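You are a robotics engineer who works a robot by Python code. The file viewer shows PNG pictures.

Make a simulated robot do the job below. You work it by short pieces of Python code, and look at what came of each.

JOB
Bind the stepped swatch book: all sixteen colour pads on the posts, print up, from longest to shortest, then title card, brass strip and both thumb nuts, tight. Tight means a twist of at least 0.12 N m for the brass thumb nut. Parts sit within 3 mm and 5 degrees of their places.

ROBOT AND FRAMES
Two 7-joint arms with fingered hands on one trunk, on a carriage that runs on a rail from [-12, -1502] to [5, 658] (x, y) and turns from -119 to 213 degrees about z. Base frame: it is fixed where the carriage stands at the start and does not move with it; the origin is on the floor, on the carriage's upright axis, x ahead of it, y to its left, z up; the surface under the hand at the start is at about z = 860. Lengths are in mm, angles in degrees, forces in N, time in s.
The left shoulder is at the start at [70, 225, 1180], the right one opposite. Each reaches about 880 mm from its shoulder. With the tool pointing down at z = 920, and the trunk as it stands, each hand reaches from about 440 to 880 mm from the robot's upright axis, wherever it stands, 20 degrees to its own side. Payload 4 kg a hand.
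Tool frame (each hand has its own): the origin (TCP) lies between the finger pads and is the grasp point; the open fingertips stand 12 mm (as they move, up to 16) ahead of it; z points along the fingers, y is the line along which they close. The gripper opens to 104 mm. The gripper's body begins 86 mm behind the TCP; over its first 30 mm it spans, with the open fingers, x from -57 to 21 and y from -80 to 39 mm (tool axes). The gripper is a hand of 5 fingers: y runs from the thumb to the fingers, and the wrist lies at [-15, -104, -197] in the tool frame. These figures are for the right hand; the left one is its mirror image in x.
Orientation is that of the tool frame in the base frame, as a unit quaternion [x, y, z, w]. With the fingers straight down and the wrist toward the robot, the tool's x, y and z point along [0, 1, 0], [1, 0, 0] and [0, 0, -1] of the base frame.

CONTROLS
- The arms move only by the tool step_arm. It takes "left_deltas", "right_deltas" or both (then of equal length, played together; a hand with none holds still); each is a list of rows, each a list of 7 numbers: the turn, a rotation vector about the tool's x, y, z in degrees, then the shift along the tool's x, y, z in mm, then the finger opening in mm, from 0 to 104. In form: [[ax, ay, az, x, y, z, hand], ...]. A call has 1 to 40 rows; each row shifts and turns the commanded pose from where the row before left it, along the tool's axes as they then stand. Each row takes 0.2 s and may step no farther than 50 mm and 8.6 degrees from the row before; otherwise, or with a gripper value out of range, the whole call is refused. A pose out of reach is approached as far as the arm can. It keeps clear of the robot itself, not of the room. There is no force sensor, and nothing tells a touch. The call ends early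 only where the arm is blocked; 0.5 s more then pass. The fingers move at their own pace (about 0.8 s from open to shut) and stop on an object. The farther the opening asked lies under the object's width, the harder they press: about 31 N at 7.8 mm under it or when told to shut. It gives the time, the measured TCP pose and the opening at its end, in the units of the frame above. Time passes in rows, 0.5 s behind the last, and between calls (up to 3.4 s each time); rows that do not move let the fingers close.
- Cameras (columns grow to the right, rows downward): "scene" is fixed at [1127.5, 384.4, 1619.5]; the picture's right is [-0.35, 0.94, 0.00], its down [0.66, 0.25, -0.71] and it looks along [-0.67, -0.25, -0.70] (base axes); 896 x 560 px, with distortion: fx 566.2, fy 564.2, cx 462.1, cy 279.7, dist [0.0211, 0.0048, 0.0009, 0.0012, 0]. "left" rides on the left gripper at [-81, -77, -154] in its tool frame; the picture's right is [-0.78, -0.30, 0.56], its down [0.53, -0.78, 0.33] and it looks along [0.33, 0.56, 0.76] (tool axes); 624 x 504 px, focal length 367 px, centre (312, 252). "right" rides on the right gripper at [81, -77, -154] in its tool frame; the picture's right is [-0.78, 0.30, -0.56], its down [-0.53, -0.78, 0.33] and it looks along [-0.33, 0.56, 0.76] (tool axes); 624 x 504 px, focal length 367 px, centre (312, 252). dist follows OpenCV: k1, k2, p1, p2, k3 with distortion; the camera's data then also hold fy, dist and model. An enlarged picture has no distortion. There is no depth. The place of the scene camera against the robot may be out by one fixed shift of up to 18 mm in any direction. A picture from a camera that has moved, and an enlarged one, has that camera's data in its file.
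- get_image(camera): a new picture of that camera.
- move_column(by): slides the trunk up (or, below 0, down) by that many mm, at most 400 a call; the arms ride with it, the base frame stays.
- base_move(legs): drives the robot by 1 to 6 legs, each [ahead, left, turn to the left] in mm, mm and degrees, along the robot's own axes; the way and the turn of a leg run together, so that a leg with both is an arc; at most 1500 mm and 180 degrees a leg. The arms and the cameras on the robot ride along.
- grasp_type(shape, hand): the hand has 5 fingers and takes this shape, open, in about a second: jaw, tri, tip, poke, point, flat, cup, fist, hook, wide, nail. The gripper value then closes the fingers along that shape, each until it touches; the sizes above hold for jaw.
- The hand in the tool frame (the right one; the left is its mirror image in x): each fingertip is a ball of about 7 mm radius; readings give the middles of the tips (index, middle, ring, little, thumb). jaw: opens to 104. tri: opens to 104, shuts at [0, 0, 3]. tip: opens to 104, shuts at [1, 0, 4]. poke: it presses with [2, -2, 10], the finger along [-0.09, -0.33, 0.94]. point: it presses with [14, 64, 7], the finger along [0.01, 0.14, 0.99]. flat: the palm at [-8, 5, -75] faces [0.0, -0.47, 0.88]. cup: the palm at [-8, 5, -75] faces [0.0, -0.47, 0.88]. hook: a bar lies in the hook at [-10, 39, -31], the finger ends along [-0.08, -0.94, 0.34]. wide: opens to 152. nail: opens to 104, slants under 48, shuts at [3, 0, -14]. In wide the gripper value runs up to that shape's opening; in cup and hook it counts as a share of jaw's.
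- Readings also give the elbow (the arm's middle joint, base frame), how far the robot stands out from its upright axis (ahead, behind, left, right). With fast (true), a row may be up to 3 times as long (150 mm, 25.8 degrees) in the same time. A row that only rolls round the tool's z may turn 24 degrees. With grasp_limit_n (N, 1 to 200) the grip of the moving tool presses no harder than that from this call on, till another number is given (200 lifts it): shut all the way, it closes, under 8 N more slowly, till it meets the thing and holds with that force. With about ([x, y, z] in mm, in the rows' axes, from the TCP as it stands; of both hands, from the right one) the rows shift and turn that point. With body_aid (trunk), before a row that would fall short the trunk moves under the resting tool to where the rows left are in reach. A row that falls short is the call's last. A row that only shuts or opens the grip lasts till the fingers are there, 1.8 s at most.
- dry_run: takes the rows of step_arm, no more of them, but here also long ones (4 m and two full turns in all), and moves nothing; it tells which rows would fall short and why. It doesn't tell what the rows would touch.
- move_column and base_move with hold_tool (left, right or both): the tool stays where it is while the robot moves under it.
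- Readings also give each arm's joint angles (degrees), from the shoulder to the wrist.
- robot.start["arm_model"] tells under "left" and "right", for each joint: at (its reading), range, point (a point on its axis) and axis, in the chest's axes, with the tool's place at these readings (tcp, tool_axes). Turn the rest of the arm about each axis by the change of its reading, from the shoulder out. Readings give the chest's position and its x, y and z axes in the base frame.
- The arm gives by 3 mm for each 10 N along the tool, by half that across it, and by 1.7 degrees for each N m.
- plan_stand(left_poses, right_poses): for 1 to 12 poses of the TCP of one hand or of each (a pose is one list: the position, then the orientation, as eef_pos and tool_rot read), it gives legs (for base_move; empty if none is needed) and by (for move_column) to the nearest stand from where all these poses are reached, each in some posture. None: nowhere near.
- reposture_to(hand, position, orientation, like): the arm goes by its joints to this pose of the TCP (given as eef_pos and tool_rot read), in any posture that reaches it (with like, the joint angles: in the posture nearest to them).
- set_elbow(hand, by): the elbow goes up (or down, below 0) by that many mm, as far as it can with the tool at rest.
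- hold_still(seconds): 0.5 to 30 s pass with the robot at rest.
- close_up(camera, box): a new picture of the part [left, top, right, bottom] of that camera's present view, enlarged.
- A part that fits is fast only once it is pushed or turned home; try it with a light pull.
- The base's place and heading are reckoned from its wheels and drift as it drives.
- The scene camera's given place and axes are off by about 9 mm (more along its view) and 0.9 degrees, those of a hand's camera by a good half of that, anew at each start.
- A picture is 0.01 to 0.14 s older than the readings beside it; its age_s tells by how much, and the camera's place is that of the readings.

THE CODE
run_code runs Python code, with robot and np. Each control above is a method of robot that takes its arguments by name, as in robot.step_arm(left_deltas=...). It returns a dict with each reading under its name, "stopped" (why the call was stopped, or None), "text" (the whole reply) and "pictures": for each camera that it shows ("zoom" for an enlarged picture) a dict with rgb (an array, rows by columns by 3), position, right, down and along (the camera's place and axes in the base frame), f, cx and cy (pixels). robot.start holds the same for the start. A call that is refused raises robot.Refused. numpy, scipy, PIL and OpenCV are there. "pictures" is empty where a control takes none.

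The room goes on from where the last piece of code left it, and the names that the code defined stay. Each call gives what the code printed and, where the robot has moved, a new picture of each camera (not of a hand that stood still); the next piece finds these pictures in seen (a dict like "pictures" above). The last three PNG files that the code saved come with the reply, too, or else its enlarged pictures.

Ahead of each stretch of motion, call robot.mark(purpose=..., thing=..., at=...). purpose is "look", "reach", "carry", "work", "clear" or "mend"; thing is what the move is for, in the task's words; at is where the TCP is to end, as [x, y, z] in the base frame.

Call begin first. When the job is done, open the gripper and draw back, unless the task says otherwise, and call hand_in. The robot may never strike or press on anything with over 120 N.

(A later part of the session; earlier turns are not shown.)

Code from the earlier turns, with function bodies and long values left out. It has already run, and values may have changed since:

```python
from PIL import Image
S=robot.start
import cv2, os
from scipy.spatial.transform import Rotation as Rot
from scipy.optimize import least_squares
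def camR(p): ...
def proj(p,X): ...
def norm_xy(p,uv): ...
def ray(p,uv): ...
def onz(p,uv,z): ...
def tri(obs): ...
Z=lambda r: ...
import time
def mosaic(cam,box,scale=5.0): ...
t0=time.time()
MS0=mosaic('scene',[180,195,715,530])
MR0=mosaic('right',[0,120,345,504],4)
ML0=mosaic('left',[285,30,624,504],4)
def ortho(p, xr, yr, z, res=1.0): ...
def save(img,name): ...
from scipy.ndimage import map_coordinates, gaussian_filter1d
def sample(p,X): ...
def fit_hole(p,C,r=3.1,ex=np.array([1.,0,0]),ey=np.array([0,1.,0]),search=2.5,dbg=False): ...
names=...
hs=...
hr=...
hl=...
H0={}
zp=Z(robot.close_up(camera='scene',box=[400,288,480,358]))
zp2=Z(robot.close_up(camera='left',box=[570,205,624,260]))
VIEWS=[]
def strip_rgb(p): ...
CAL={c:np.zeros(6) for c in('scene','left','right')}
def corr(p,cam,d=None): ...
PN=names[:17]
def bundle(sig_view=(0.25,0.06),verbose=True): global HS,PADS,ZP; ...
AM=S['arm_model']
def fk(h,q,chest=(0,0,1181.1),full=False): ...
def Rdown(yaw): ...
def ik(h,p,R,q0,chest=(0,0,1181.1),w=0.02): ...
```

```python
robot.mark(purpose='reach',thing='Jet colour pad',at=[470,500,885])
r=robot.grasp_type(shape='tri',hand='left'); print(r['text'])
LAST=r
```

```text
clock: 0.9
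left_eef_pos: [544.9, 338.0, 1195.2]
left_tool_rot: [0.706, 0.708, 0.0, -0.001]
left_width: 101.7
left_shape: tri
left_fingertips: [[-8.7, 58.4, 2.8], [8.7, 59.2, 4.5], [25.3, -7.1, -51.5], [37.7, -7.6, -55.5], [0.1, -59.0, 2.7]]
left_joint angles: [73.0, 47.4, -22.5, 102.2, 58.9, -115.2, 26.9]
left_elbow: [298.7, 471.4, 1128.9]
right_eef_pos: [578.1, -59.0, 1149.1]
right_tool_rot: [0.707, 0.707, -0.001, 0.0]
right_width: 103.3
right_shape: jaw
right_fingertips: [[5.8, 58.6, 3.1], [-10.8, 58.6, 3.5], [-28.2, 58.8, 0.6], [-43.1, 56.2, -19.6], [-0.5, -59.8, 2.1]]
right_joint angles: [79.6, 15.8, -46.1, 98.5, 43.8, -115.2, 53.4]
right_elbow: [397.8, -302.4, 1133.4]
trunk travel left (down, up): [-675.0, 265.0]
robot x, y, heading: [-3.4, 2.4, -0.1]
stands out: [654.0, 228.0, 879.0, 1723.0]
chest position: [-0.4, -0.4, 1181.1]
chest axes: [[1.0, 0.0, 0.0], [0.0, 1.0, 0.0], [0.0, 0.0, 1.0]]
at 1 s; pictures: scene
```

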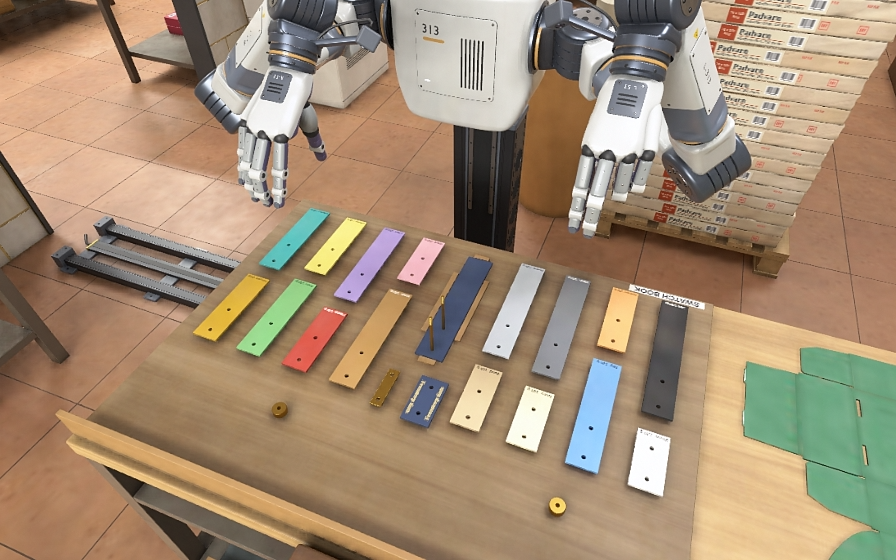

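```python
from scipy.spatial.transform import Slerp
CMD={h:[np.array(S[h+'_eef_pos'],float),Rdown(0),104.] for h in('left','right')}
def meas(h,r=None):
    r=LAST if r is None else r
    return np.array(r[h+'_eef_pos'],float),Rot.from_quat(r[h+'_tool_rot']).as_matrix()
def rv(R): return np.degrees(Rot.from_matrix(R).as_rotvec())
def ex_(v): return Rot.from_rotvec(np.radians(np.array(v,float))).as_matrix()
def plan(h,wps,v=40.,w=7.5,acc=14.,blend=25.,vend=None,start=None):
    """poses per row along waypoints (p,R,opening[,vmax on the way to it]); corners are rounded"""
    st=start or CMD[h]; W=[(np.array(st[0]),st[1],st[2],v)]+[(np.array(a[0],float),a[1],a[2],a[3] if len(a)>3 else v) for a in wps]
    P=[];Q=[];G=[];V=[]
    for a,b in zip(W[:-1],W[1:]):
        ang=rv(a[1].T@b[1]); L=max(np.linalg.norm(b[0]-a[0]),np.linalg.norm(ang)*v/w,1e-3); n=max(int(L/0.25),2)
        for s in np.arange(n)/n:
            P.append(a[0]+(b[0]-a[0])*s);Q.append(a[1]@ex_(ang*s));G.append(a[2]+(b[2]-a[2])*s);V.append(b[3])
    P.append(W[-1][0]);Q.append(W[-1][1]);G.append(W[-1][2]);V.append(W[-1][3])
    P=np.array(P);G=np.array(G);V=np.array(V,float); q=Rot.from_matrix(np.array(Q)).as_quat()
    for i in range(1,len(q)):
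        if q[i]@q[i-1]<0:q[i]*=-1
    N=len(P); k=int(blend/0.25)
    if k>0 and len(W)>2:
        A=np.c_[P,q]; cs=np.vstack([np.zeros(7),np.cumsum(A,0)]); i=np.arange(N); kk=np.minimum(k,np.minimum(i,N-1-i))
        A=(cs[i+kk+1]-cs[i-kk])/(2*kk+1)[:,None]; P=A[:,:3]; q=A[:,3:]
    s=np.arange(N)*0.25; V[0]=0.5*acc**.5; V[-1]=0.5*acc**.5 if vend is None else vend
    for i in range(1,N): V[i]=min(V[i],np.sqrt(V[i-1]**2+2*acc*0.25))
    for i in range(N-2,-1,-1): V[i]=min(V[i],np.sqrt(V[i+1]**2+2*acc*0.25))
    t=np.r_[0,np.cumsum(0.25/((V[1:]+V[:-1])/2))]; n=max(int(np.ceil(t[-1])),1)
    idx=np.round(np.interp(np.arange(1,n+1)/n*t[-1],t,np.arange(N))).astype(int); idx[-1]=N-1
    return [(P[i],Rot.from_quat(q[i]).as_matrix(),float(G[i])) for i in idx]
def torows(h,poses):
    p,R,g=CMD[h]; rows=[]
    for P,Q,G in poses:
        rows.append([*map(float,rv(R.T@Q)),*map(float,R.T@(P-p)),float(G)]); p,R=P,Q
    return rows
def show(h):
    p,R=meas(h); print(h,'pos',p,'err',p-CMD[h][0],'rot err',rv(R@CMD[h][1].T),'w',LAST[h+'_width'],'q',np.round(LAST[h+'_joint angles']),'chest z',LAST['chest position'][2])
def play(left=None,right=None,quiet=False,**kw):
    global LAST
    d={h:list(x) for h,x in(('left',left),('right',right)) if x is not None}
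    n=max(len(x) for x in d.values())
    for h in d: d[h]+=[d[h][-1]]*(n-len(d[h]))
    for a in range(0,n,40):
        r=robot.step_arm(**{h+'_deltas':torows(h,x[a:a+40]) for h,x in d.items()},**kw); LAST=r
        for h,x in d.items(): CMD[h]=list(x[a:a+40][-1])
        if r['stopped']: print('STOPPED',r['stopped']); print(r['text']); break
    if not quiet:
        for h in d: show(h)
    return r
def dry(h,poses):
    r=robot.dry_run(**{h+'_deltas':torows(h,poses)}); print(len(poses),'rows;',r['text']); return r
Rmid=Rdown(-55)@ex_([-20,0,0]); print(Rmid[:,2])
pl=plan('left',[([490,455,1050],Rmid,85)])
dry('left',pl)
dry('left',plan('left',[([490,455,1050],Rmid,85),([470,503,940],Rdown(-90),66),([470,503,883],Rdown(-90),66)]))
```

```text
[ 0.2  -0.28 -0.94]
11 rows; every row is in reach
left fingertips at the last pose, as now bent (base frame): [[514.0, 404.0, 1067.0], [530.0, 413.0, 1067.0], [496.0, 489.0, 1097.0], [505.0, 497.0, 1099.0], [458.0, 499.0, 1028.0]]
18 rows; every row is in reach
left fingertips at the last pose, as now bent (base frame): [[461.0, 444.0, 880.0], [479.0, 443.0, 879.0], [495.0, 509.0, 935.0], [507.0, 510.0, 938.0], [470.0, 561.0, 881.0]]
at 1 s; pictures: scene
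```

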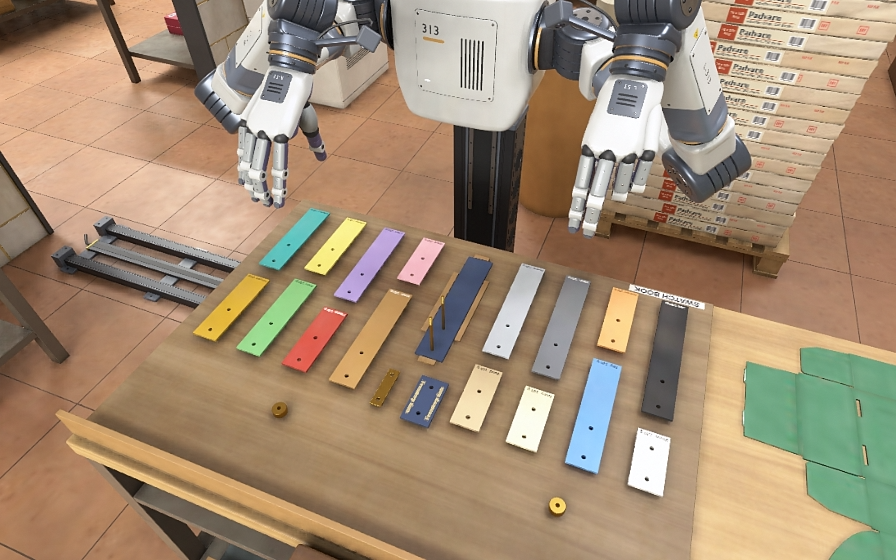

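```python
robot.mark(purpose='reach',thing='Jet colour pad',at=[470,503,883])
r=play(left=pl); print(r['text']); print({k:strip_rgb(v) for k,v in r['pictures'].items()})
```

```text
left pos [ 489.7  455.8 1051. ] err [-0.3  0.8  1. ] rot err [-0.23  0.19 -0.06] w 84.4 q [ 16.  67.  13.  87. 113. -85. -53.] chest z 1178.2
clock: 3.6
left_eef_pos: [489.7, 455.8, 1051.0]
left_tool_rot: [0.939, 0.296, 0.05, 0.167]
left_width: 84.4
left_shape: tri
left_fingertips: [[-9.4, 49.5, 4.5], [8.8, 49.3, 4.0], [25.3, -6.8, -55.4], [35.9, -8.2, -61.7], [0.5, -50.4, 3.5]]
left_joint angles: [16.5, 67.1, 13.0, 87.3, 112.7, -85.3, -52.8]
left_elbow: [124.5, 539.6, 1062.7]
right_eef_pos: [578.1, -59.0, 1149.0]
right_tool_rot: [0.707, 0.707, -0.001, 0.0]
right_width: 103.3
right_shape: jaw
right_fingertips: [[5.8, 58.6, 3.1], [-10.8, 58.6, 3.5], [-28.2, 58.8, 0.6], [-43.1, 56.2, -19.6], [-0.5, -59.8, 2.1]]
right_joint angles: [79.8, 15.7, -46.1, 98.3, 43.9, -115.3, 53.3]
right_elbow: [398.0, -300.3, 1131.9]
left joints allow a turn about the tool's z of: [120.0, -250.0]
trunk travel left (down, up): [-675.0, 265.0]
robot x, y, heading: [-3.4, 2.4, -0.1]
stands out: [654.0, 228.0, 879.0, 1723.0]
chest position: [0.6, -0.1, 1178.2]
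chest axes: [[1.0, 0.0, 0.0], [0.0, 1.0, 0.0], [0.0, 0.0, 1.0]]
{}
at 4 s; pictures: scene, left
```

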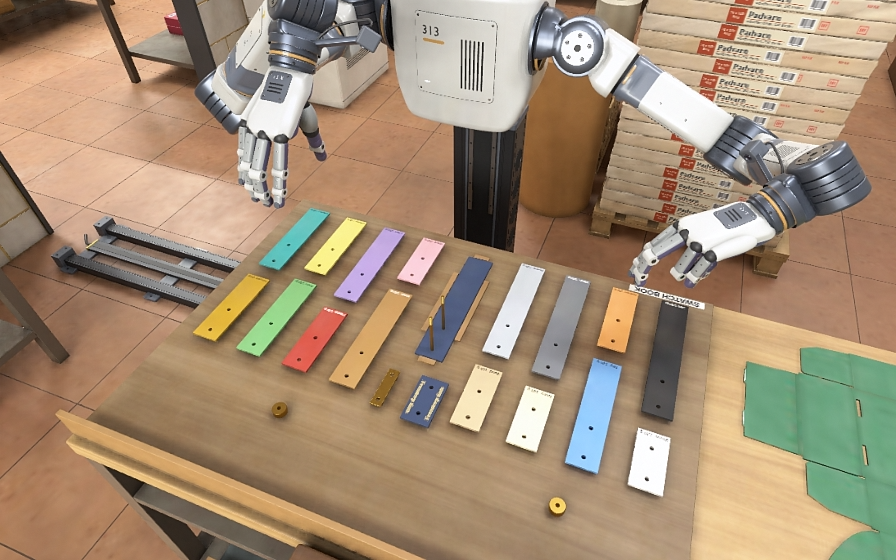

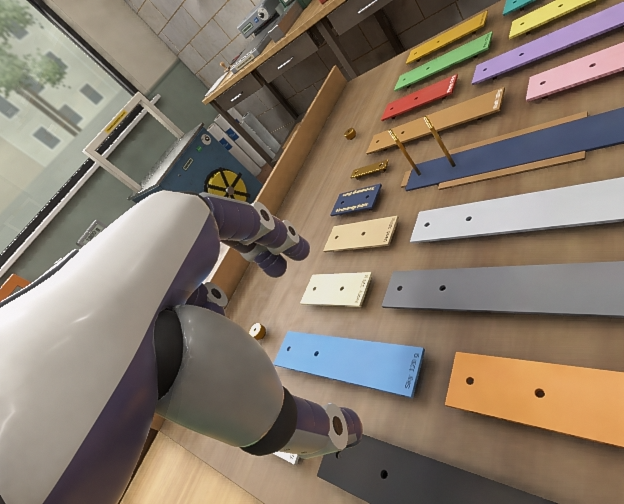

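```python
ML1=mosaic('left',[270,0,624,504],4)
def relcam(h,p,r=None):
    P,R=meas(h,r); return R.T@(np.array(p['position'])-P), (camR(p)@R)
print(relcam('left',ML1)); print(relcam('left',ML0,S)); print(strip_rgb(ML1))
rr=robot.get_image(camera='left'); print(rr['text']); print(strip_rgb(rr['pictures']['left']))
def hole3(n,i):
    a=np.radians(PADS[n][2]); return np.array([PADS[n][0]-i*HS*np.cos(a),PADS[n][1]-i*HS*np.sin(a),ZP])
def add_view(p,cam,lst=None,search=3.0,verbose=True):
    q=corr(p,cam); obs=[]; pp=strip_rgb(p); H,W=p['rgb'].shape[:2]
    for n in (lst or PN):
        for i in(0,1):
            X=hole3(n,i); 
            if (X-q['position'])@q['along']<50: continue
            uv=proj(q,X)[0]
            if not(40<uv[0]<W-40 and 40<uv[1]<H-40): continue
            try:o=fit_hole(q,X,r=3.25,search=search)
            except Exception as e: continue
            ok=o['rms']<0.07 and o['inl']>0.8 and abs(o['r']-3.25)<0.25
            if verbose: print(n,i,o['C']-X,round(o['r'],2),round(o['rms'],3),round(o['inl'],2),ok)
            if ok: obs.append((pp,(n,i),o['uv']))
    VIEWS.append(dict(cam=cam,obs=obs)); return obs
add_view(ML1,'left',search=8);
```

```text
(array([ -81.62,  -76.27, -152.77]), array([[-0.78, -0.3 ,  0.56],
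       [ 0.53, -0.78,  0.33],
       [ 0.33,  0.56,  0.76]]))
(array([ -80.88,  -76.02, -152.61]), array([[-0.78, -0.29,  0.56],
       [ 0.53, -0.78,  0.34],
       [ 0.33,  0.56,  0.76]]))
{'position': array([ 352.2,  511.1, 1168.7]), 'right': array([-0.69, -0.37, -0.62]), 'down': array([ 0.08,  0.81, -0.58]), 'along': array([ 0.72, -0.45, -0.53]), 'f': np.float64(1466.9), 'cx': np.float64(168.0), 'cy': np.float64(1008.0), 'cam': 'left'}
taken
{'position': array([ 352.2,  511.1, 1168.7]), 'right': array([-0.69, -0.37, -0.62]), 'down': array([ 0.08,  0.81, -0.58]), 'along': array([ 0.72, -0.45, -0.53]), 'f': 366.7, 'cx': 312.0, 'cy': 252.0, 'age_s': 0.138}
Jet 0 [ 8.05 -6.67  0.  ] 3.26 0.039 0.83 True
Jet 1 [ 7.12 -6.79  0.  ] 3.31 0.031 0.99 True
Slate 0 [ 7.95 -9.06  0.  ] 3.11 0.074 0.65 False
Slate 1 [ 4.99 -7.77  0.  ] 3.19 0.108 0.61 False
Pewter 0 [ 5.44 -8.22  0.  ] 2.9 0.098 0.61 False
Pewter 1 [ 4.92 -8.13  0.  ] 3.23 0.118 0.6 False
Kraft 0 [5.54 7.27 0.  ] 3.33 0.168 0.47 False
Kraft 1 [4.87 6.58 0.  ] 3.44 0.138 0.53 False
Lilac 0 [-3.91  5.32  0.  ] 3.34 0.143 0.51 False
Lilac 1 [5.06 5.14 0.  ] 3.36 0.137 0.53 False
Sky 0 [ 5.78 -6.79  0.  ] 3.33 0.115 0.61 False
Sky 1 [ 9.33 -8.17  0.  ] 3.32 0.042 1.0 True
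Fern 0 [3.72 5.28 0.  ] 3.33 0.148 0.51 False
Fern 1 [7.5  4.94 0.  ] 3.24 0.159 0.47 False
Lemon 0 [-0.82  8.45  0.  ] 2.83 0.073 0.67 False
Old gold 0 [-1.92  8.66  0.  ] 3.12 0.097 0.65 False
Old gold 1 [6.84 8.57 0.  ] 2.77 0.08 0.62 False
Apricot 0 [ 6.21 -8.49  0.  ] 3.34 0.03 1.0 True
Apricot 1 [ 5.25 -8.6   0.  ] 3.29 0.025 1.0 True
Poppy 0 [5.44 6.25 0.  ] 3.22 0.158 0.46 False
Poppy 1 [-6.78  5.9   0.  ] 3.29 0.168 0.49 False
Rose 0 [-0.73  6.39  0.  ] 3.25 0.142 0.51 False
Rose 1 [2.29 6.02 0.  ] 3.31 0.208 0.44 False
Sand 0 [ 5.18 -6.69  0.  ] 3.39 0.123 0.62 False
Sand 1 [ 5.26 -7.81  0.  ] 3.34 0.138 0.54 False
Ivory 0 [ 6.06 -7.29  0.  ] 2.98 0.13 0.51 False
Ivory 1 [ 5.42 -7.45  0.  ] 3.26 0.12 0.54 False
Snow 1 [-1.46  8.11  0.  ] 3.09 0.177 0.38 False
title 0 [-7.19  4.58  0.  ] 3.14 0.146 0.53 False
title 1 [8.25 4.11 0.  ] 3.01 0.101 0.6 False
at 4 s; pictures: 073_zoom.png, 074_zoom.png, 075_zoom.png
```

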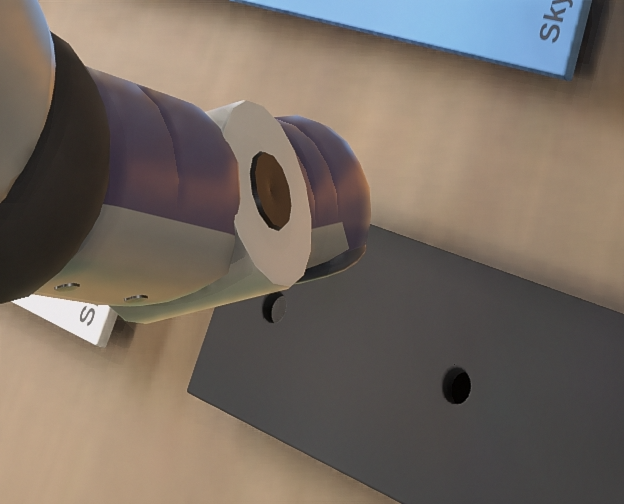

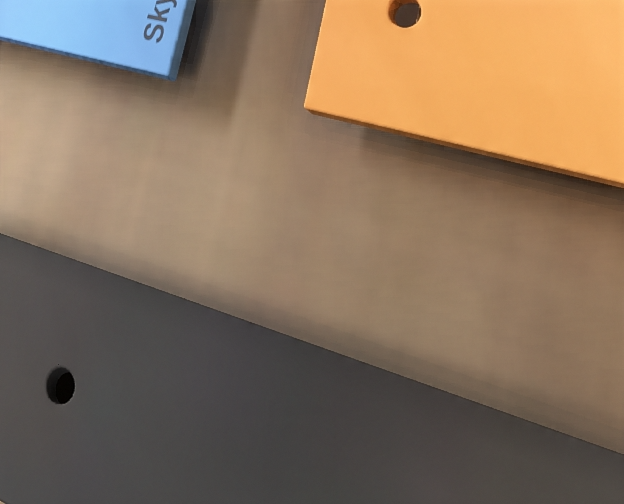

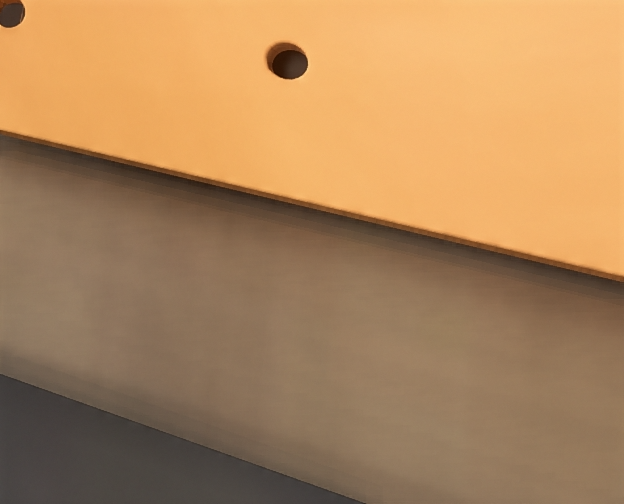

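```python
x=bundle(verbose=False); VIEWS.pop(); o=add_view(ML1,'left',search=2.5,verbose=False); print(len(o)); x=bundle()
for n in PN: print(n,PADS[n])
```

```text
16
rms mm 0.01815508972277736 max 0.0537366265054936
scene [ 5.13  6.66 21.31  0.12 -0.14  0.53] sd [1.77 1.51 3.24 0.01 0.12 0.11]
left [ 1.   -3.88  3.81  0.53 -0.55 -0.25] sd [2.28 1.07 1.88 0.11 0.09 0.11]
right [-5.11 -0.06 -9.69 -0.73  0.02 -0.25] sd [1.59 2.18 2.26 0.12 0.09 0.14]
z 880.0114345662284 2.7314087571592887 spacing 47.77833410721376 0.18087611105468165 title dz 0.011875628871873291 sd xy [0.69 1.04 0.17]
view 0 scene [-0. -0. -0. -0.  0. -0.]
view 1 right [-0.02 -0.   -0.04 -0.02  0.   -0.01]
view 2 left [-0.11 -0.06 -0.09  0.08  0.   -0.  ]
view 3 left [ 0.12  0.04  0.11 -0.07 -0.02 -0.  ]
Jet [580.96 497.68  -0.42]
Slate [569.76 328.5   -0.42]
Pewter [559.18 243.96  -0.43]
Kraft [697.09  43.92  -0.43]
Lilac [537.21 -39.51  -0.35]
Sky [699.81 412.17  -0.44]
Lagoon [ 516.03 -208.66   -0.38]
Fern [ 695.86 -125.26   -0.37]
Lemon [ 496.74 -123.89   -0.47]
Old gold [ 695.24 -209.86   -0.36]
Apricot [480.77 413.75  -0.46]
Poppy [696.48 -40.67  -0.38]
Rose [458.18  45.64  -0.38]
Sand [698.55 242.95  -0.41]
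Ivory [699.19 327.58  -0.4 ]
Snow [700.45 496.8   -0.42]
title [717.94 173.12  -0.46]
at 4 s; pictures: none, as the robot has not moved
```

```python
robot.mark(purpose='reach',thing='Jet colour pad',at=[473,499,880])
pl=plan('left',[([473,499,925],Rdown(-90.4),62)])
r=play(left=pl); print(r['left_fingertips'])
ML2=mosaic('left',[270,0,624,504],4)
o=add_view(ML2,'left',search=3)
x=bundle()
```

```text
left pos [472.5 498.3 923.7] err [-0.5 -0.7 -1.3] rot err [ 0.    0.34 -0.17] w 62.2 q [  38.   63.  -18.   69.   99. -107.  -92.] chest z 1179.5
[[-8.1, 37.5, 4.3], [9.4, 38.2, 3.3], [25.3, -6.8, -55.4], [35.9, -8.2, -61.7], [0.7, -39.6, 2.7]]
Apricot 0 [-0.79 -0.22  0.  ] 2.74 0.083 0.67 False
Apricot 1 [ 0.42 -0.03  0.  ] 3.12 0.019 1.0 True
rms mm 0.017896264126772927 max 0.05420389467588446
scene [ 5.35  6.75 21.8   0.12 -0.13  0.54] sd [1.72 1.02 1.68 0.01 0.11 0.11]
left [ 0.85 -4.1   4.17  0.54 -0.55 -0.24] sd [1.35 0.9  0.94 0.1  0.09 0.11]
right [-5.29 -0.51 -9.47 -0.74  0.03 -0.23] sd [1.22 1.8  1.23 0.11 0.08 0.13]
z 880.3578563319586 2.0094474978545445 spacing 47.727755484194944 0.1437318318358984 title dz 0.014361871225769741 sd xy [0.46 0.4  0.17]
view 0 scene [-0. -0. -0. -0.  0.  0.]
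view 1 right [-0.02 -0.   -0.04 -0.02  0.   -0.01]
view 2 left [-0.08 -0.06 -0.1   0.09  0.   -0.  ]
view 3 left [ 0.05  0.08  0.13 -0.06 -0.01 -0.01]
view 4 left [ 0.03 -0.04 -0.01 -0.01 -0.01  0.  ]
at 6 s; pictures: scene, left, 090_zoom.png, 091_zoom.png, 092_zoom.png
```

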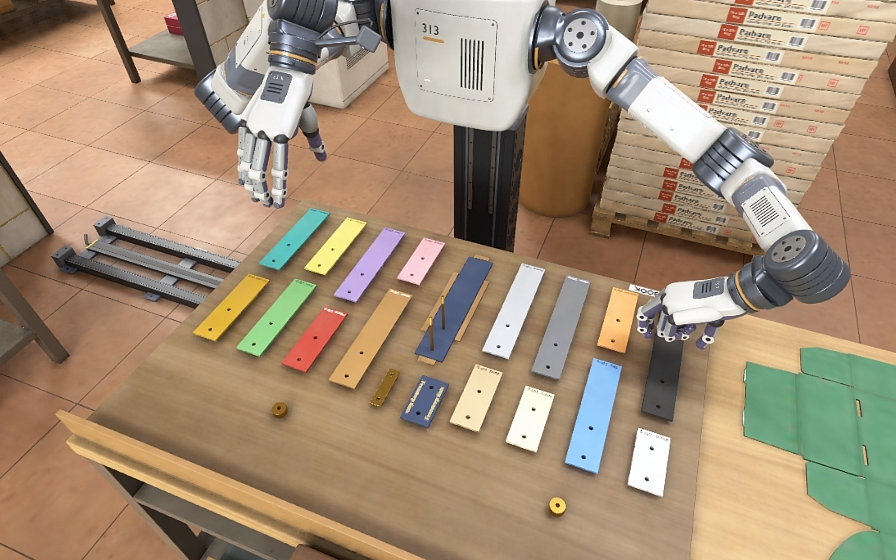

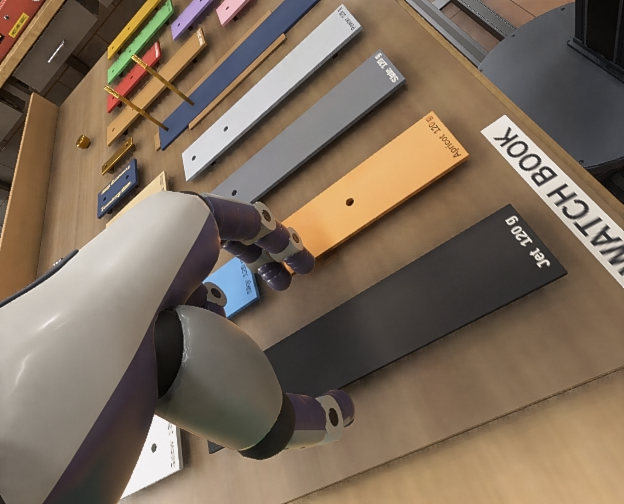

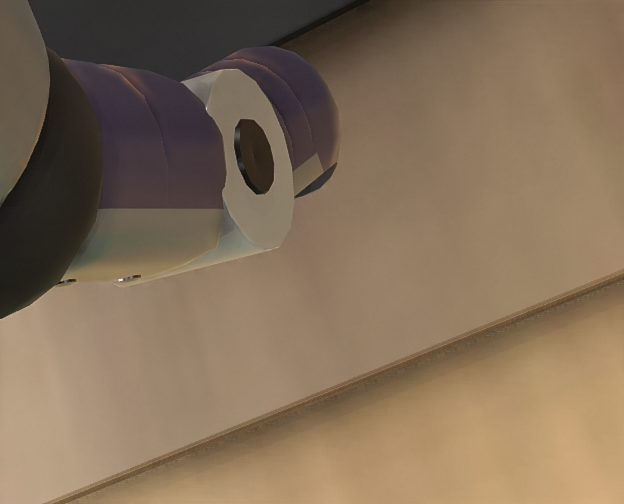

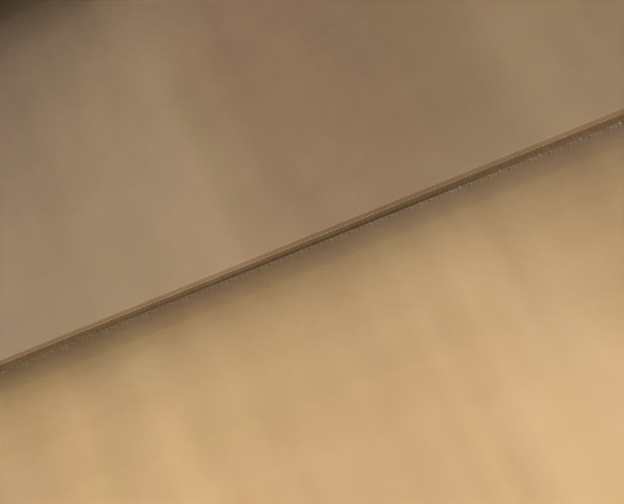

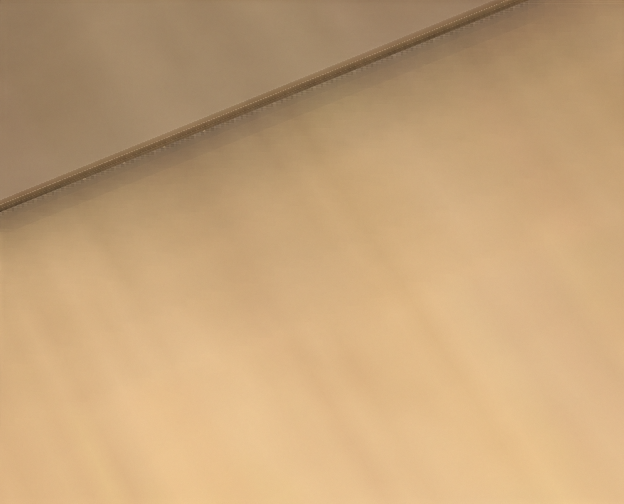

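```python
ML2=mosaic('left',[90,0,624,504],4); VIEWS.pop(); o=add_view(ML2,'left',search=1.5,verbose=False); print([a[1] for a in o]); x=bundle()
def zoom3(cam,X,half=None,pic=None):
    p=pic or robot.get_image(camera=cam)['pictures'][cam]
    u,v=proj(corr(p,cam),X)[0]; W,H=(896,560) if cam=='scene' else (624,504)
    hw=half or W/12; hh=hw*H/W
    u=np.clip(u,hw,W-hw); v=np.clip(v,hh,H-hh)
    z=Z(robot.close_up(camera=cam,box=[int(round(u-hw)),int(round(v-hh)),int(round(u+hw)),int(round(v+hh))])); z['cam']=cam; return z
def tips(h):
    P,R=meas(h); return P+np.array(LAST[h+'_fingertips'])@R.T
def draw_balls(p,cam,T,r=7):
    q=corr(p,cam); im=p['rgb'].copy()
    for X in T:
        d=X-q['position']; d/=np.linalg.norm(d); a=np.cross(d,[0,0,1]); a/=np.linalg.norm(a); b=np.cross(d,a)
        t=np.linspace(0,2*np.pi,60)[:,None]; uv=proj(q,X+r*(np.cos(t)*a+np.sin(t)*b))
        cv2.polylines(im,[np.int32(uv*16)],True,(0,255,0),1,cv2.LINE_AA,4)
    return im
T=tips('left')[[0,1,4]]
zs=zoom3('scene',T.mean(0),50); save(draw_balls(zs,'scene',T),'a.png')
im=draw_balls(ML2,'left',T); u,v=proj(corr(ML2,'left'),T.mean(0))[0].astype(int); save(im[v-450:v+550,u-400:u+400],'b.png')
```

```text
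[('Slate', 1), ('Pewter', 0), ('Pewter', 1), ('Apricot', 1), ('Snow', 1), ('title', 0), ('title', 1)]
rms mm 0.019856428306735598 max 0.07963037933121542
scene [ 5.04  7.68 22.36  0.12 -0.09  0.58] sd [1.32 0.89 1.48 0.01 0.1  0.1 ]
left [ 2.11 -4.44  4.97  0.62 -0.47 -0.13] sd [0.65 0.77 0.85 0.09 0.07 0.1 ]
right [-5.08 -0.02 -8.   -0.77  0.04 -0.19] sd [1.11 1.04 1.   0.11 0.08 0.12]
z 879.0616938931112 1.0873153037302006 spacing 47.74163321444683 0.07267803645607727 title dz -0.005674617752556198 sd xy [0.35 0.32 0.15]
view 0 scene [ 0.  0. -0. -0.  0. -0.]
view 1 right [-0.02 -0.   -0.03 -0.02  0.   -0.01]
view 2 left [-0.02 -0.07 -0.18  0.05 -0.05 -0.07]
view 3 left [-0.1   0.3   0.37 -0.1  -0.06 -0.09]
view 4 left [ 0.13 -0.24 -0.13  0.06  0.11  0.24]
at 6 s; pictures: a.png, b.png
```

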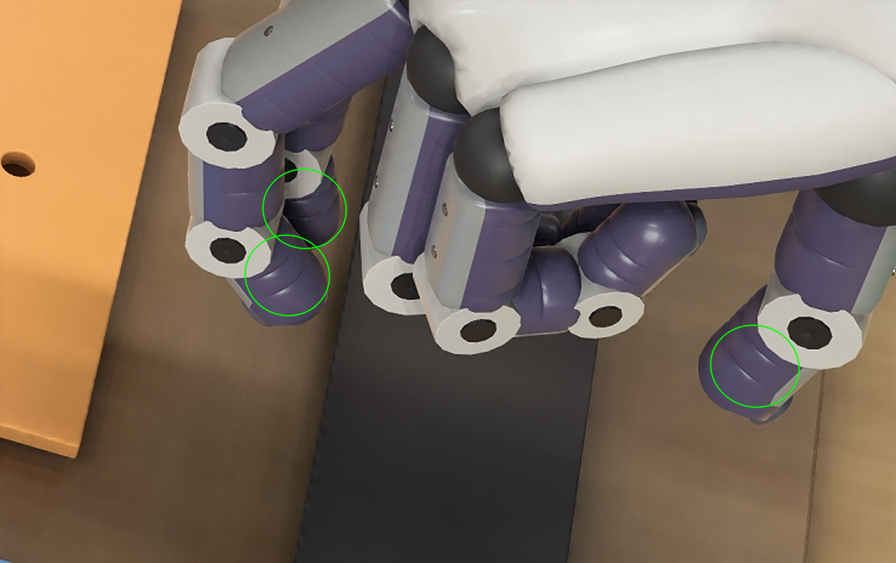

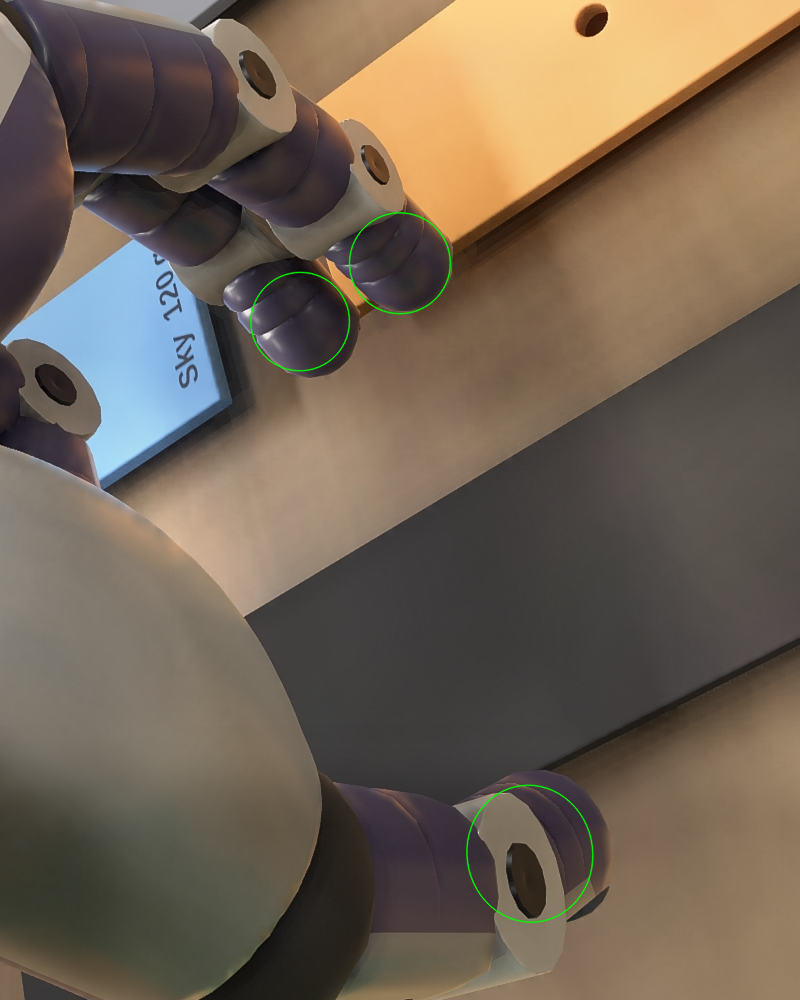

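```python
def vcam(p,j): 
    c=VIEWS[j]['cam']; iv=21+3*len(PN); return corr(p,c,CAL[c]+(0 if c=='scene' else x[iv+6*j:iv+6*j+6]))
def post_planes(q,xy,zs,r=2.5,w=1.3):
    out=[]
    for zz in zs:
        X=np.array([*xy,zz]); d=X-q['position']; n=np.cross(d,[0,0,1]); n/=np.linalg.norm(n)
        s=np.arange(-r-w-.3,r+w+.3,0.02)
        I=np.nanmean(sample(q,X+s[None,:,None]*n+np.linspace(-1.5,1.5,9)[:,None,None]*np.array([0,0,1.])),0)
        I=I/I.sum(-1,keepdims=True)*255+0.3*I
        G=np.linalg.norm(gaussian_filter1d(I,4,axis=0,order=1),axis=-1)
        a=s[np.where(abs(s+r)<w,G,0).argmax()]; b=s[np.where(abs(s-r)<w,G,0).argmax()]
        out.append((n,X+n*(a+b)/2,b-a))
    return out
qs=[vcam(zp,0),vcam(zp2,2),vcam(ML1,3),vcam(ML2,4)]
print('far top',tri([(qs[0],(372,235)),(qs[1],(434,140))]),'base',tri([(qs[0],(384,497)),(qs[1],(391,407))]))
Xf=tri([(qs[0],(372,235)),(qs[1],(434,140))])[0]
Xn=onz(qs[0],(469,65),Xf[2])[0]; print(Xn)
POST=[]
for X,use in((Xf,[0,1,2,3]),(Xn,[0,2,3])):
    A=[];b=[]
    for k in use:
        pp=post_planes(qs[k],X[:2],np.arange(888,940,8.))
        print(k,np.array([n@(P-X) for n,P,w in pp]),np.array([w for n,P,w in pp]))
        n=pp[0][0]; A.append(n[:2]); b.append(np.median([n@P for n,P,w in pp]))
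    A=np.array(A);b=np.array(b); s=np.linalg.lstsq(A,b,rcond=None)[0]; print(s,A@s-b); POST.append(s)
print(np.linalg.norm(POST[0]-POST[1]))
u,v=proj(qs[3],[570,150,900])[0].astype(int); save(ML2['rgb'][max(v-400,0):v+400,max(u-400,0):u+700],'a.png')
u,v=proj(qs[2],[570,150,900])[0].astype(int); save(ML1['rgb'][max(v-400,0):v+400,max(u-500,0):u+700],'b.png')
```

```text
far top (array([598.82, 143.5 , 950.69]), [0.045004389883832506, 0.04500438988375454]) base (array([598.72, 143.54, 870.61]), [0.11299065868365446, 0.11299065868363257])
[551.11 143.92 950.69]
0 [ 0.02 -0.   -0.03 -0.01 -0.01  0.01  0.52] [4.64 4.68 4.74 4.78 4.7  4.7  3.88]
1 [-0.12 -0.08 -0.07 -0.07 -0.05 -0.01  0.02] [4.8  4.88 4.86 4.9  4.94 4.9  4.76]
2 [-0.14 -0.13 -0.12 -0.11 -0.12 -0.21  0.33] [4.56 4.62 4.6  4.62 4.32 4.86 4.02]
3 [-0.   -0.   -0.02 -0.02 -0.03 -0.05 -0.47] [4.68 4.68 5.2  4.8  4.78 5.3  4.1 ]
[598.89 143.54] [ 0.01  0.    0.05 -0.05]
0 [-0.14 -0.08 -0.12 -0.11 -0.1  -0.07  0.51] [4.64 4.68 4.68 4.82 4.64 4.78 3.82]
2 [-0.   -0.01 -0.02 -0.01 -0.03 -0.16  0.42] [4.52 4.7  4.72 4.7  4.42 4.88 3.92]
3 [ 0.07  0.05  0.06  0.03  0.02  0.03 -0.27] [4.74 4.74 5.2  4.78 4.8  5.22 4.14]
[551.14 143.83] [ 0.    0.03 -0.03]
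47.743358875957895
at 6 s; pictures: a.png, b.png
```

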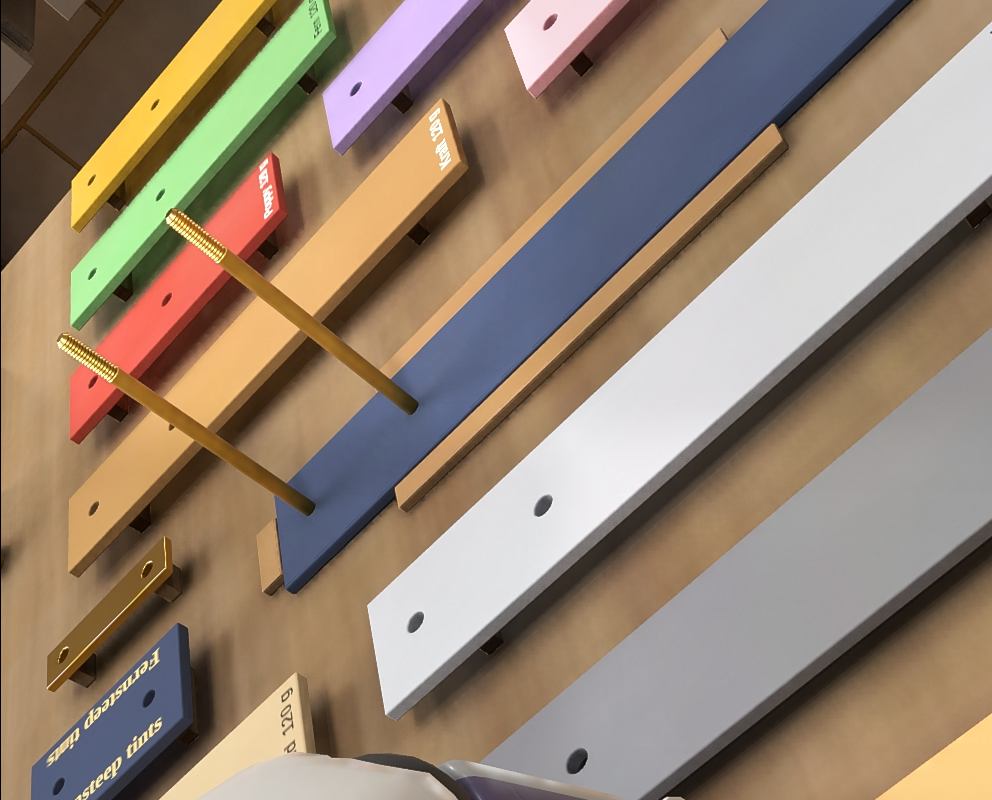

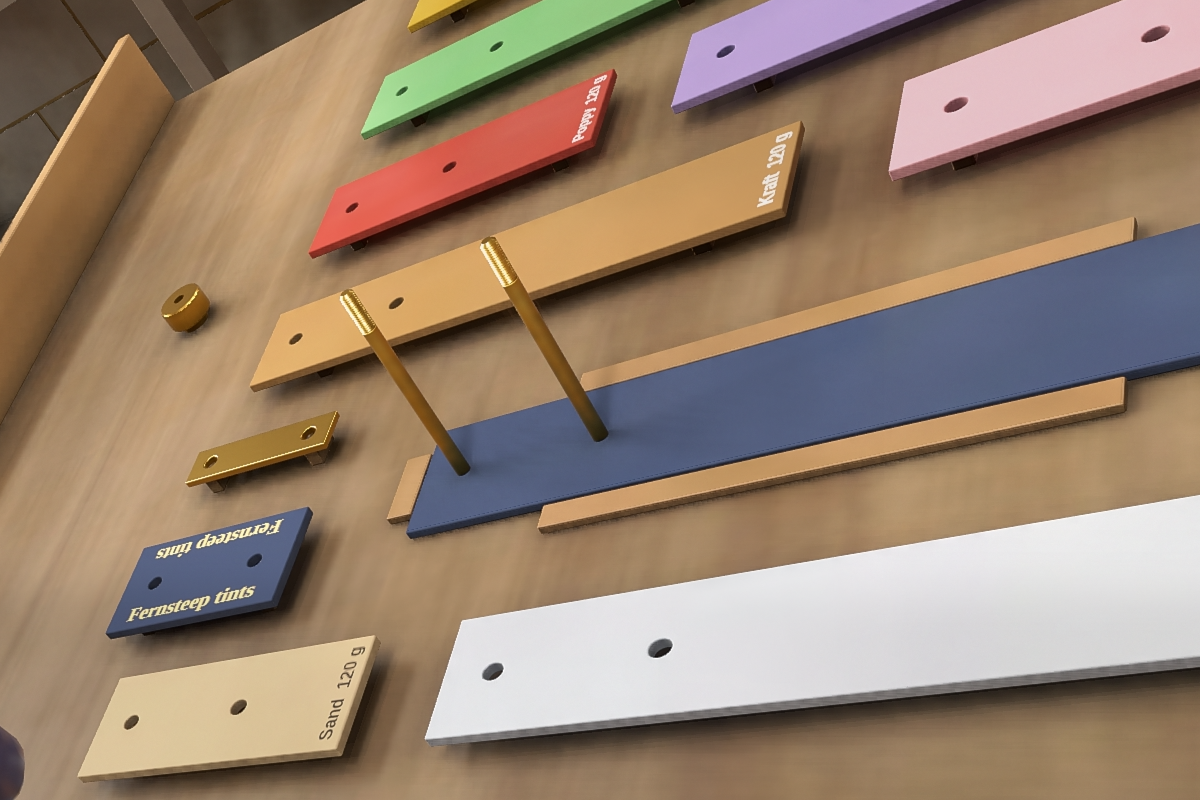

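```python
POSTZ=950.7; BASEZ=870.6
def Rz(a): return ex_([0,0,a])
def padframe(n): return np.array([PADS[n][0],PADS[n][1],ZP]),Rz(PADS[n][2])   # origin: far hole on the top face
def profile(q,A,B,n,w=3,k=25,step=0.03,sig=3):
    s=np.arange(-w,w,step); t=np.linspace(0,1,k)[:,None,None]
    I=np.nanmean(sample(q,A+(B-A)*t+s[None,:,None]*n),0)
    return s,np.linalg.norm(gaussian_filter1d(I,sig,axis=0,order=1),axis=-1)/step
from scipy.signal import find_peaks
def peaks(s,G,n=3):
    i,_=find_peaks(G); i=i[np.argsort(-G[i])[:n]]; return [(round(float(s[j]),2),int(G[j])) for j in sorted(i)]
q=vcam(MS0,0); LEN={}
for k,n in enumerate(PN):
    O,R=padframe(n); L=240-10*k; Xp=lambda *a:O+R@np.array(a)
    a=peaks(*profile(q,Xp(16-L,-15,0),Xp(16-L,15,0),R[:,0],4),1); LEN[n]=16-L+a[0][0]
    print(n,'tail',round(LEN[n],2),'right',peaks(*profile(q,Xp(0,-22,0),Xp(-50,-22,0),R[:,1]),2),'left',peaks(*profile(q,Xp(0,22,0),Xp(-50,22,0),R[:,1]),2),'head',peaks(*profile(q,Xp(16,-15,0),Xp(16,15,0),R[:,0],5),3))
q=vcam(ML2,4)
for n,L in(('Jet',240),('Apricot',140),('Slate',230),('Pewter',220)):
    O,R=padframe(n); Xp=lambda *a:O+R@np.array(a)
    print(n,'right',peaks(*profile(q,Xp(26-L,-22,0),Xp(66-L,-22,0),R[:,1]),2),'left(z)',peaks(*profile(q,Xp(26-L,22,0),Xp(66-L,22,0),R[:,2],6),3),'tail',peaks(*profile(q,Xp(LEN[n],-15,0),Xp(LEN[n],15,0),R[:,0],3),2))
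```

```text
Jet tail -225.72 right [(-0.72, 74), (-0.24, 116)] left [(-0.15, 83), (0.36, 240)] head [(-0.92, 21), (-0.26, 82), (2.41, 16)]
Slate tail -210.17 right [(-0.87, 56), (-0.27, 323)] left [(0.24, 286), (0.81, 75)] head [(-0.83, 49), (-0.11, 155), (2.32, 204)]
Pewter tail -202.87 right [(-0.87, 106), (-0.3, 592)] left [(-0.45, 25), (0.27, 392)] head [(-0.05, 165), (1.75, 72), (2.41, 413)]
Kraft tail -192.78 right [(-0.24, 294), (0.3, 57)] left [(0.3, 294), (1.8, 129)] head [(-0.77, 61), (-0.14, 167), (1.72, 291)]
Lilac tail -182.9 right [(-0.21, 310), (0.42, 45)] left [(0.33, 259), (2.28, 203)] head [(-0.86, 56), (-0.11, 152), (2.5, 301)]
Sky tail -172.96 right [(-0.84, 86), (-0.33, 541)] left [(0.24, 372), (1.5, 20)] head [(-0.14, 209), (1.78, 346), (2.29, 59)]
Lagoon tail -162.93 right [(-2.7, 3), (-0.21, 139)] left [(0.39, 185), (2.85, 109)] head [(-0.89, 53), (-0.08, 117), (2.56, 176)]
Fern tail -153.05 right [(-0.84, 69), (-0.21, 279)] left [(0.36, 242), (2.61, 202)] head [(-0.74, 70), (-0.14, 175), (1.72, 308)]
Lemon tail -143.11 right [(-0.96, 101), (-0.24, 304)] left [(0.36, 255), (2.67, 294)] head [(-0.02, 101), (1.93, 90), (2.65, 375)]
Old gold tail -133.17 right [(-0.21, 194), (0.39, 53)] left [(0.39, 199), (2.85, 114)] head [(-0.17, 155), (1.18, 77), (1.69, 298)]
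Apricot tail -123.26 right [(-0.9, 105), (-0.33, 477)] left [(0.3, 374), (0.93, 53)] head [(-0.08, 155), (2.14, 75), (2.77, 406)]
Poppy tail -110.17 right [(-1.32, 13), (-0.24, 91)] left [(0.3, 190), (2.16, 81)] head [(-0.8, 40), (-0.17, 122), (1.72, 154)]
Rose tail -103.29 right [(-0.9, 52), (-0.27, 407)] left [(0.24, 372), (1.89, 232)] head [(0.01, 70), (2.17, 62), (2.98, 365)]
Sand tail -93.32 right [(-0.78, 121), (-0.27, 589)] left [(0.24, 389), (0.96, 143)] head [(-0.17, 179), (1.27, 95), (1.78, 520)]
Ivory tail -83.44 right [(-0.84, 139), (-0.36, 673)] left [(0.42, 536), (1.02, 51)] head [(-0.05, 126), (1.81, 653), (2.32, 121)]
Snow tail -73.5 right [(-0.78, 340), (-0.27, 489)] left [(0.3, 697), (0.72, 100)] head [(-0.14, 219), (1.75, 583), (2.26, 102)]
title tail -63.35 right [(-0.15, 76), (1.59, 28)] left [(0.3, 162), (1.2, 98)] head [(-0.71, 41), (-0.14, 100), (1.63, 85)]
Jet right [(-1.05, 14), (-0.15, 290)] left(z) [(-5.25, 70), (-4.41, 5), (-1.89, 34)] tail [(1.23, 18), (2.88, 69)]
Apricot right [(-0.72, 32), (-0.3, 408)] left(z) [(-5.22, 34), (-3.9, 253), (-0.66, 207)] tail [(-2.58, 18), (-0.03, 487)]
Slate right [(-1.71, 2), (-0.33, 118)] left(z) [(-4.44, 27), (-3.69, 220), (-0.36, 172)] tail [(-2.67, 203), (0.45, 283)]
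Pewter right [(-1.2, 20), (-0.48, 262)] left(z) [(-4.08, 30), (-3.57, 284), (-0.27, 265)] tail [(-0.51, 30), (-0.09, 423)]
at 6 s; pictures: none, as the robot has not moved
```

```python
TH=3.47; HW=22.3; HEAD=15.9
for k,n in enumerate(PN): LEN[n]=HEAD-0.9946*(240-10*k)
O,R=padframe('Jet'); g=O+R@np.array([-110,0,0]); g[2]=ZP-TH/2+3.3; print(g,PADS['Jet'])
err=meas('left')[0]-CMD['left'][0]
robot.mark(purpose='reach',thing='Jet colour pad',at=list(map(float,g)))
r=play(left=plan('left',[(g-err*0.7,Rdown(-90+PADS['Jet'][2]),60)],v=20,acc=8)); print(tips('left'))
T=tips('left')[[0,1,4]]
zs=zoom3('scene',T.mean(0),50); zl=zoom3('left',T.mean(0),140)
```

```text
[471.21 497.47 880.63] [581.21 496.82  -0.34]
left pos [470.2 498.4 881.5] err [-1.36  0.44 -0.04] rot err [ 0.    0.34 -0.23] w 60.5 q [  33.   61.  -18.   67.   98. -103.  -96.] chest z 1179.6
[[461.7  460.98 877.25]
 [479.1  461.11 877.65]
 [495.9  504.95 936.75]
 [506.55 506.24 942.98]
 [470.46 536.2  878.2 ]]
at 7 s; pictures: scene, left, 118_zoom.png, 120_zoom.png
```

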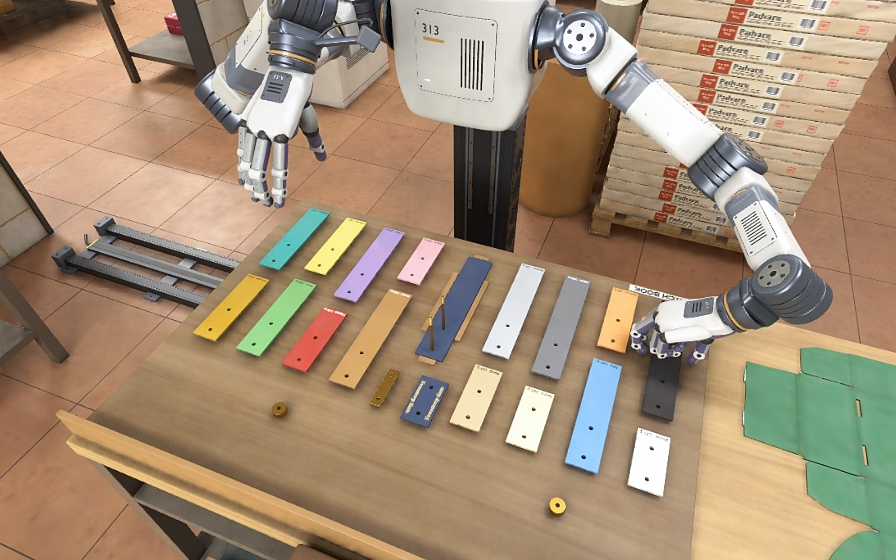

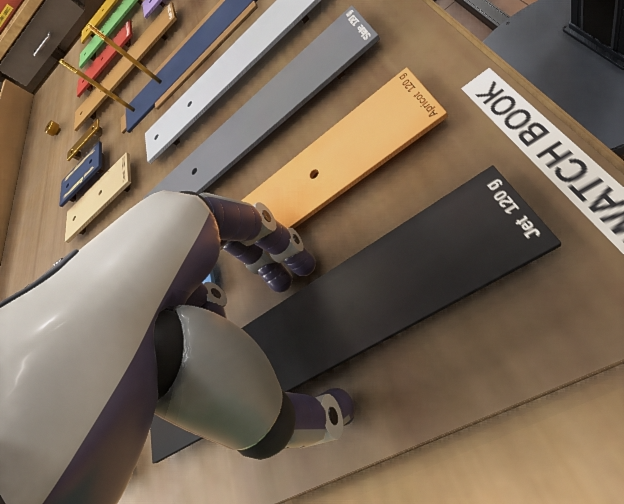

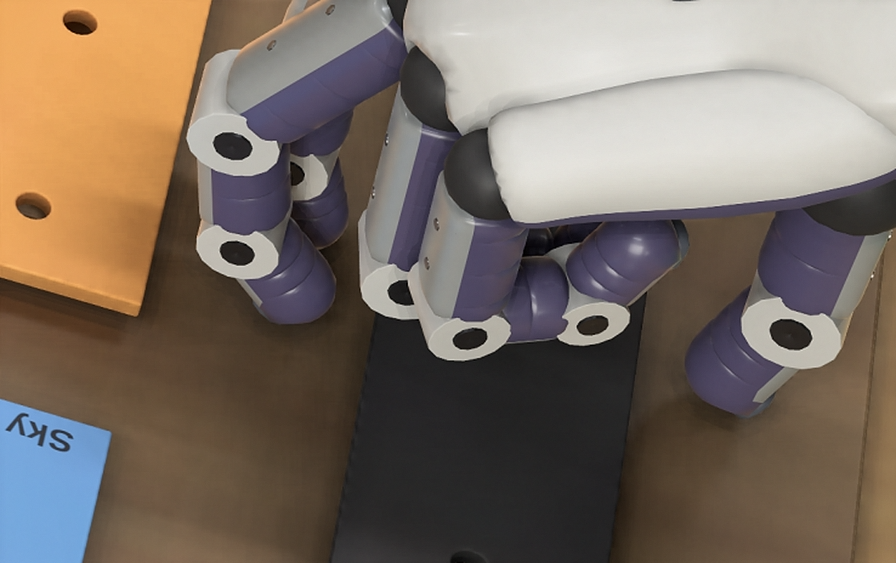

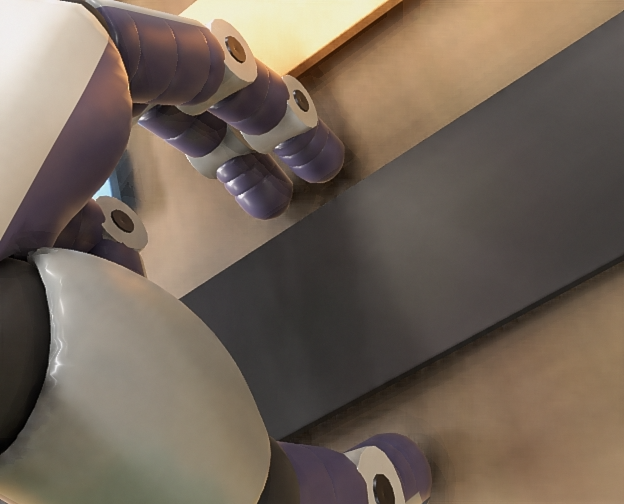

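```python
ML3=mosaic('left',[60,0,400,250],4); o=add_view(ML3,'left',search=1.5,verbose=False); print([a[1] for a in o]); x=bundle()
robot.mark(purpose='reach',thing='Jet colour pad',at=list(map(float,g)))
def grip(h,w,lim=None,n=1,quiet=False):
    p,R,_=CMD[h]; kw={} if lim is None else dict(grasp_limit_n=lim)
    return play(**{h:[(p,R,w)]*n},quiet=quiet,**kw)
r=grip('left',34,15); print(r['text']); print(tips('left'))
zs=zoom3('scene',T.mean(0),50); zl=zoom3('left',T.mean(0),140)
```

```text
[]
rms mm 0.019856451010037725 max 0.07963020511752045
scene [ 5.04  7.68 22.36  0.12 -0.09  0.58] sd [1.32 0.89 1.48 0.01 0.1  0.1 ]
left [ 2.11 -4.44  4.97  0.62 -0.47 -0.13] sd [0.65 0.77 0.85 0.09 0.07 0.1 ]
right [-5.08 -0.02 -8.   -0.77  0.04 -0.19] sd [1.11 1.04 1.   0.11 0.08 0.12]
z 879.0616071256734 1.0873139033953176 spacing 47.74163504407806 0.07267775580740377 title dz -0.005674733191285478 sd xy [0.35 0.32 0.15]
view 0 scene [-0. -0.  0. -0.  0. -0.]
view 1 right [-0.02 -0.   -0.03 -0.02  0.   -0.01]
view 2 left [-0.02 -0.07 -0.18  0.05 -0.05 -0.07]
view 3 left [-0.1   0.3   0.37 -0.1  -0.06 -0.09]
view 4 left [ 0.13 -0.24 -0.13  0.06  0.11  0.24]
view 5 left [0. 0. 0. 0. 0. 0.]
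left pos [470.3 498.4 881.2] err [-1.26  0.44 -0.34] rot err [ 0.    0.34 -0.12] w 40.6 q [  33.   61.  -18.   67.   98. -103.  -95.] chest z 1179.5
clock: 8.1
left_eef_pos: [470.3, 498.4, 881.2]
left_tool_rot: [1.0, -0.004, -0.003, 0.0]
left_width: 40.6
left_shape: tri
left_fingertips: [[-9.4, 26.8, 3.9], [8.2, 27.2, 3.8], [25.3, -6.6, -60.1], [36.3, -7.3, -65.8], [-0.3, -27.6, 2.8]]
left_joint angles: [33.4, 61.2, -17.9, 67.3, 97.7, -103.1, -95.4]
left_elbow: [179.9, 518.8, 1050.6]
right_eef_pos: [578.1, -59.0, 1149.1]
right_tool_rot: [0.707, 0.707, -0.001, 0.0]
right_width: 103.3
right_shape: jaw
right_fingertips: [[5.8, 58.6, 3.1], [-10.8, 58.6, 3.5], [-28.2, 58.8, 0.6], [-43.1, 56.2, -19.6], [-0.5, -59.8, 2.1]]
right_joint angles: [79.5, 15.8, -46.2, 98.5, 43.8, -115.1, 53.4]
right_elbow: [397.2, -305.7, 1135.0]
left joints allow a turn about the tool's z of: [90.0, -280.0]
trunk travel left (down, up): [-675.0, 265.0]
robot x, y, heading: [-3.4, 2.4, -0.1]
stands out: [654.0, 228.0, 879.0, 1723.0]
chest position: [0.0, -0.3, 1179.5]
chest axes: [[1.0, 0.0, 0.0], [0.0, 1.0, 0.0], [0.0, 0.0, 1.0]]
[[460.66 471.68 877.36]
 [478.26 471.14 877.35]
 [496.01 504.8  941.15]
 [507.05 505.41 946.78]
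 [470.2  526.   878.4 ]]
at 8 s; pictures: scene, left, 130_zoom.png, 133_zoom.png, 135_zoom.png
```

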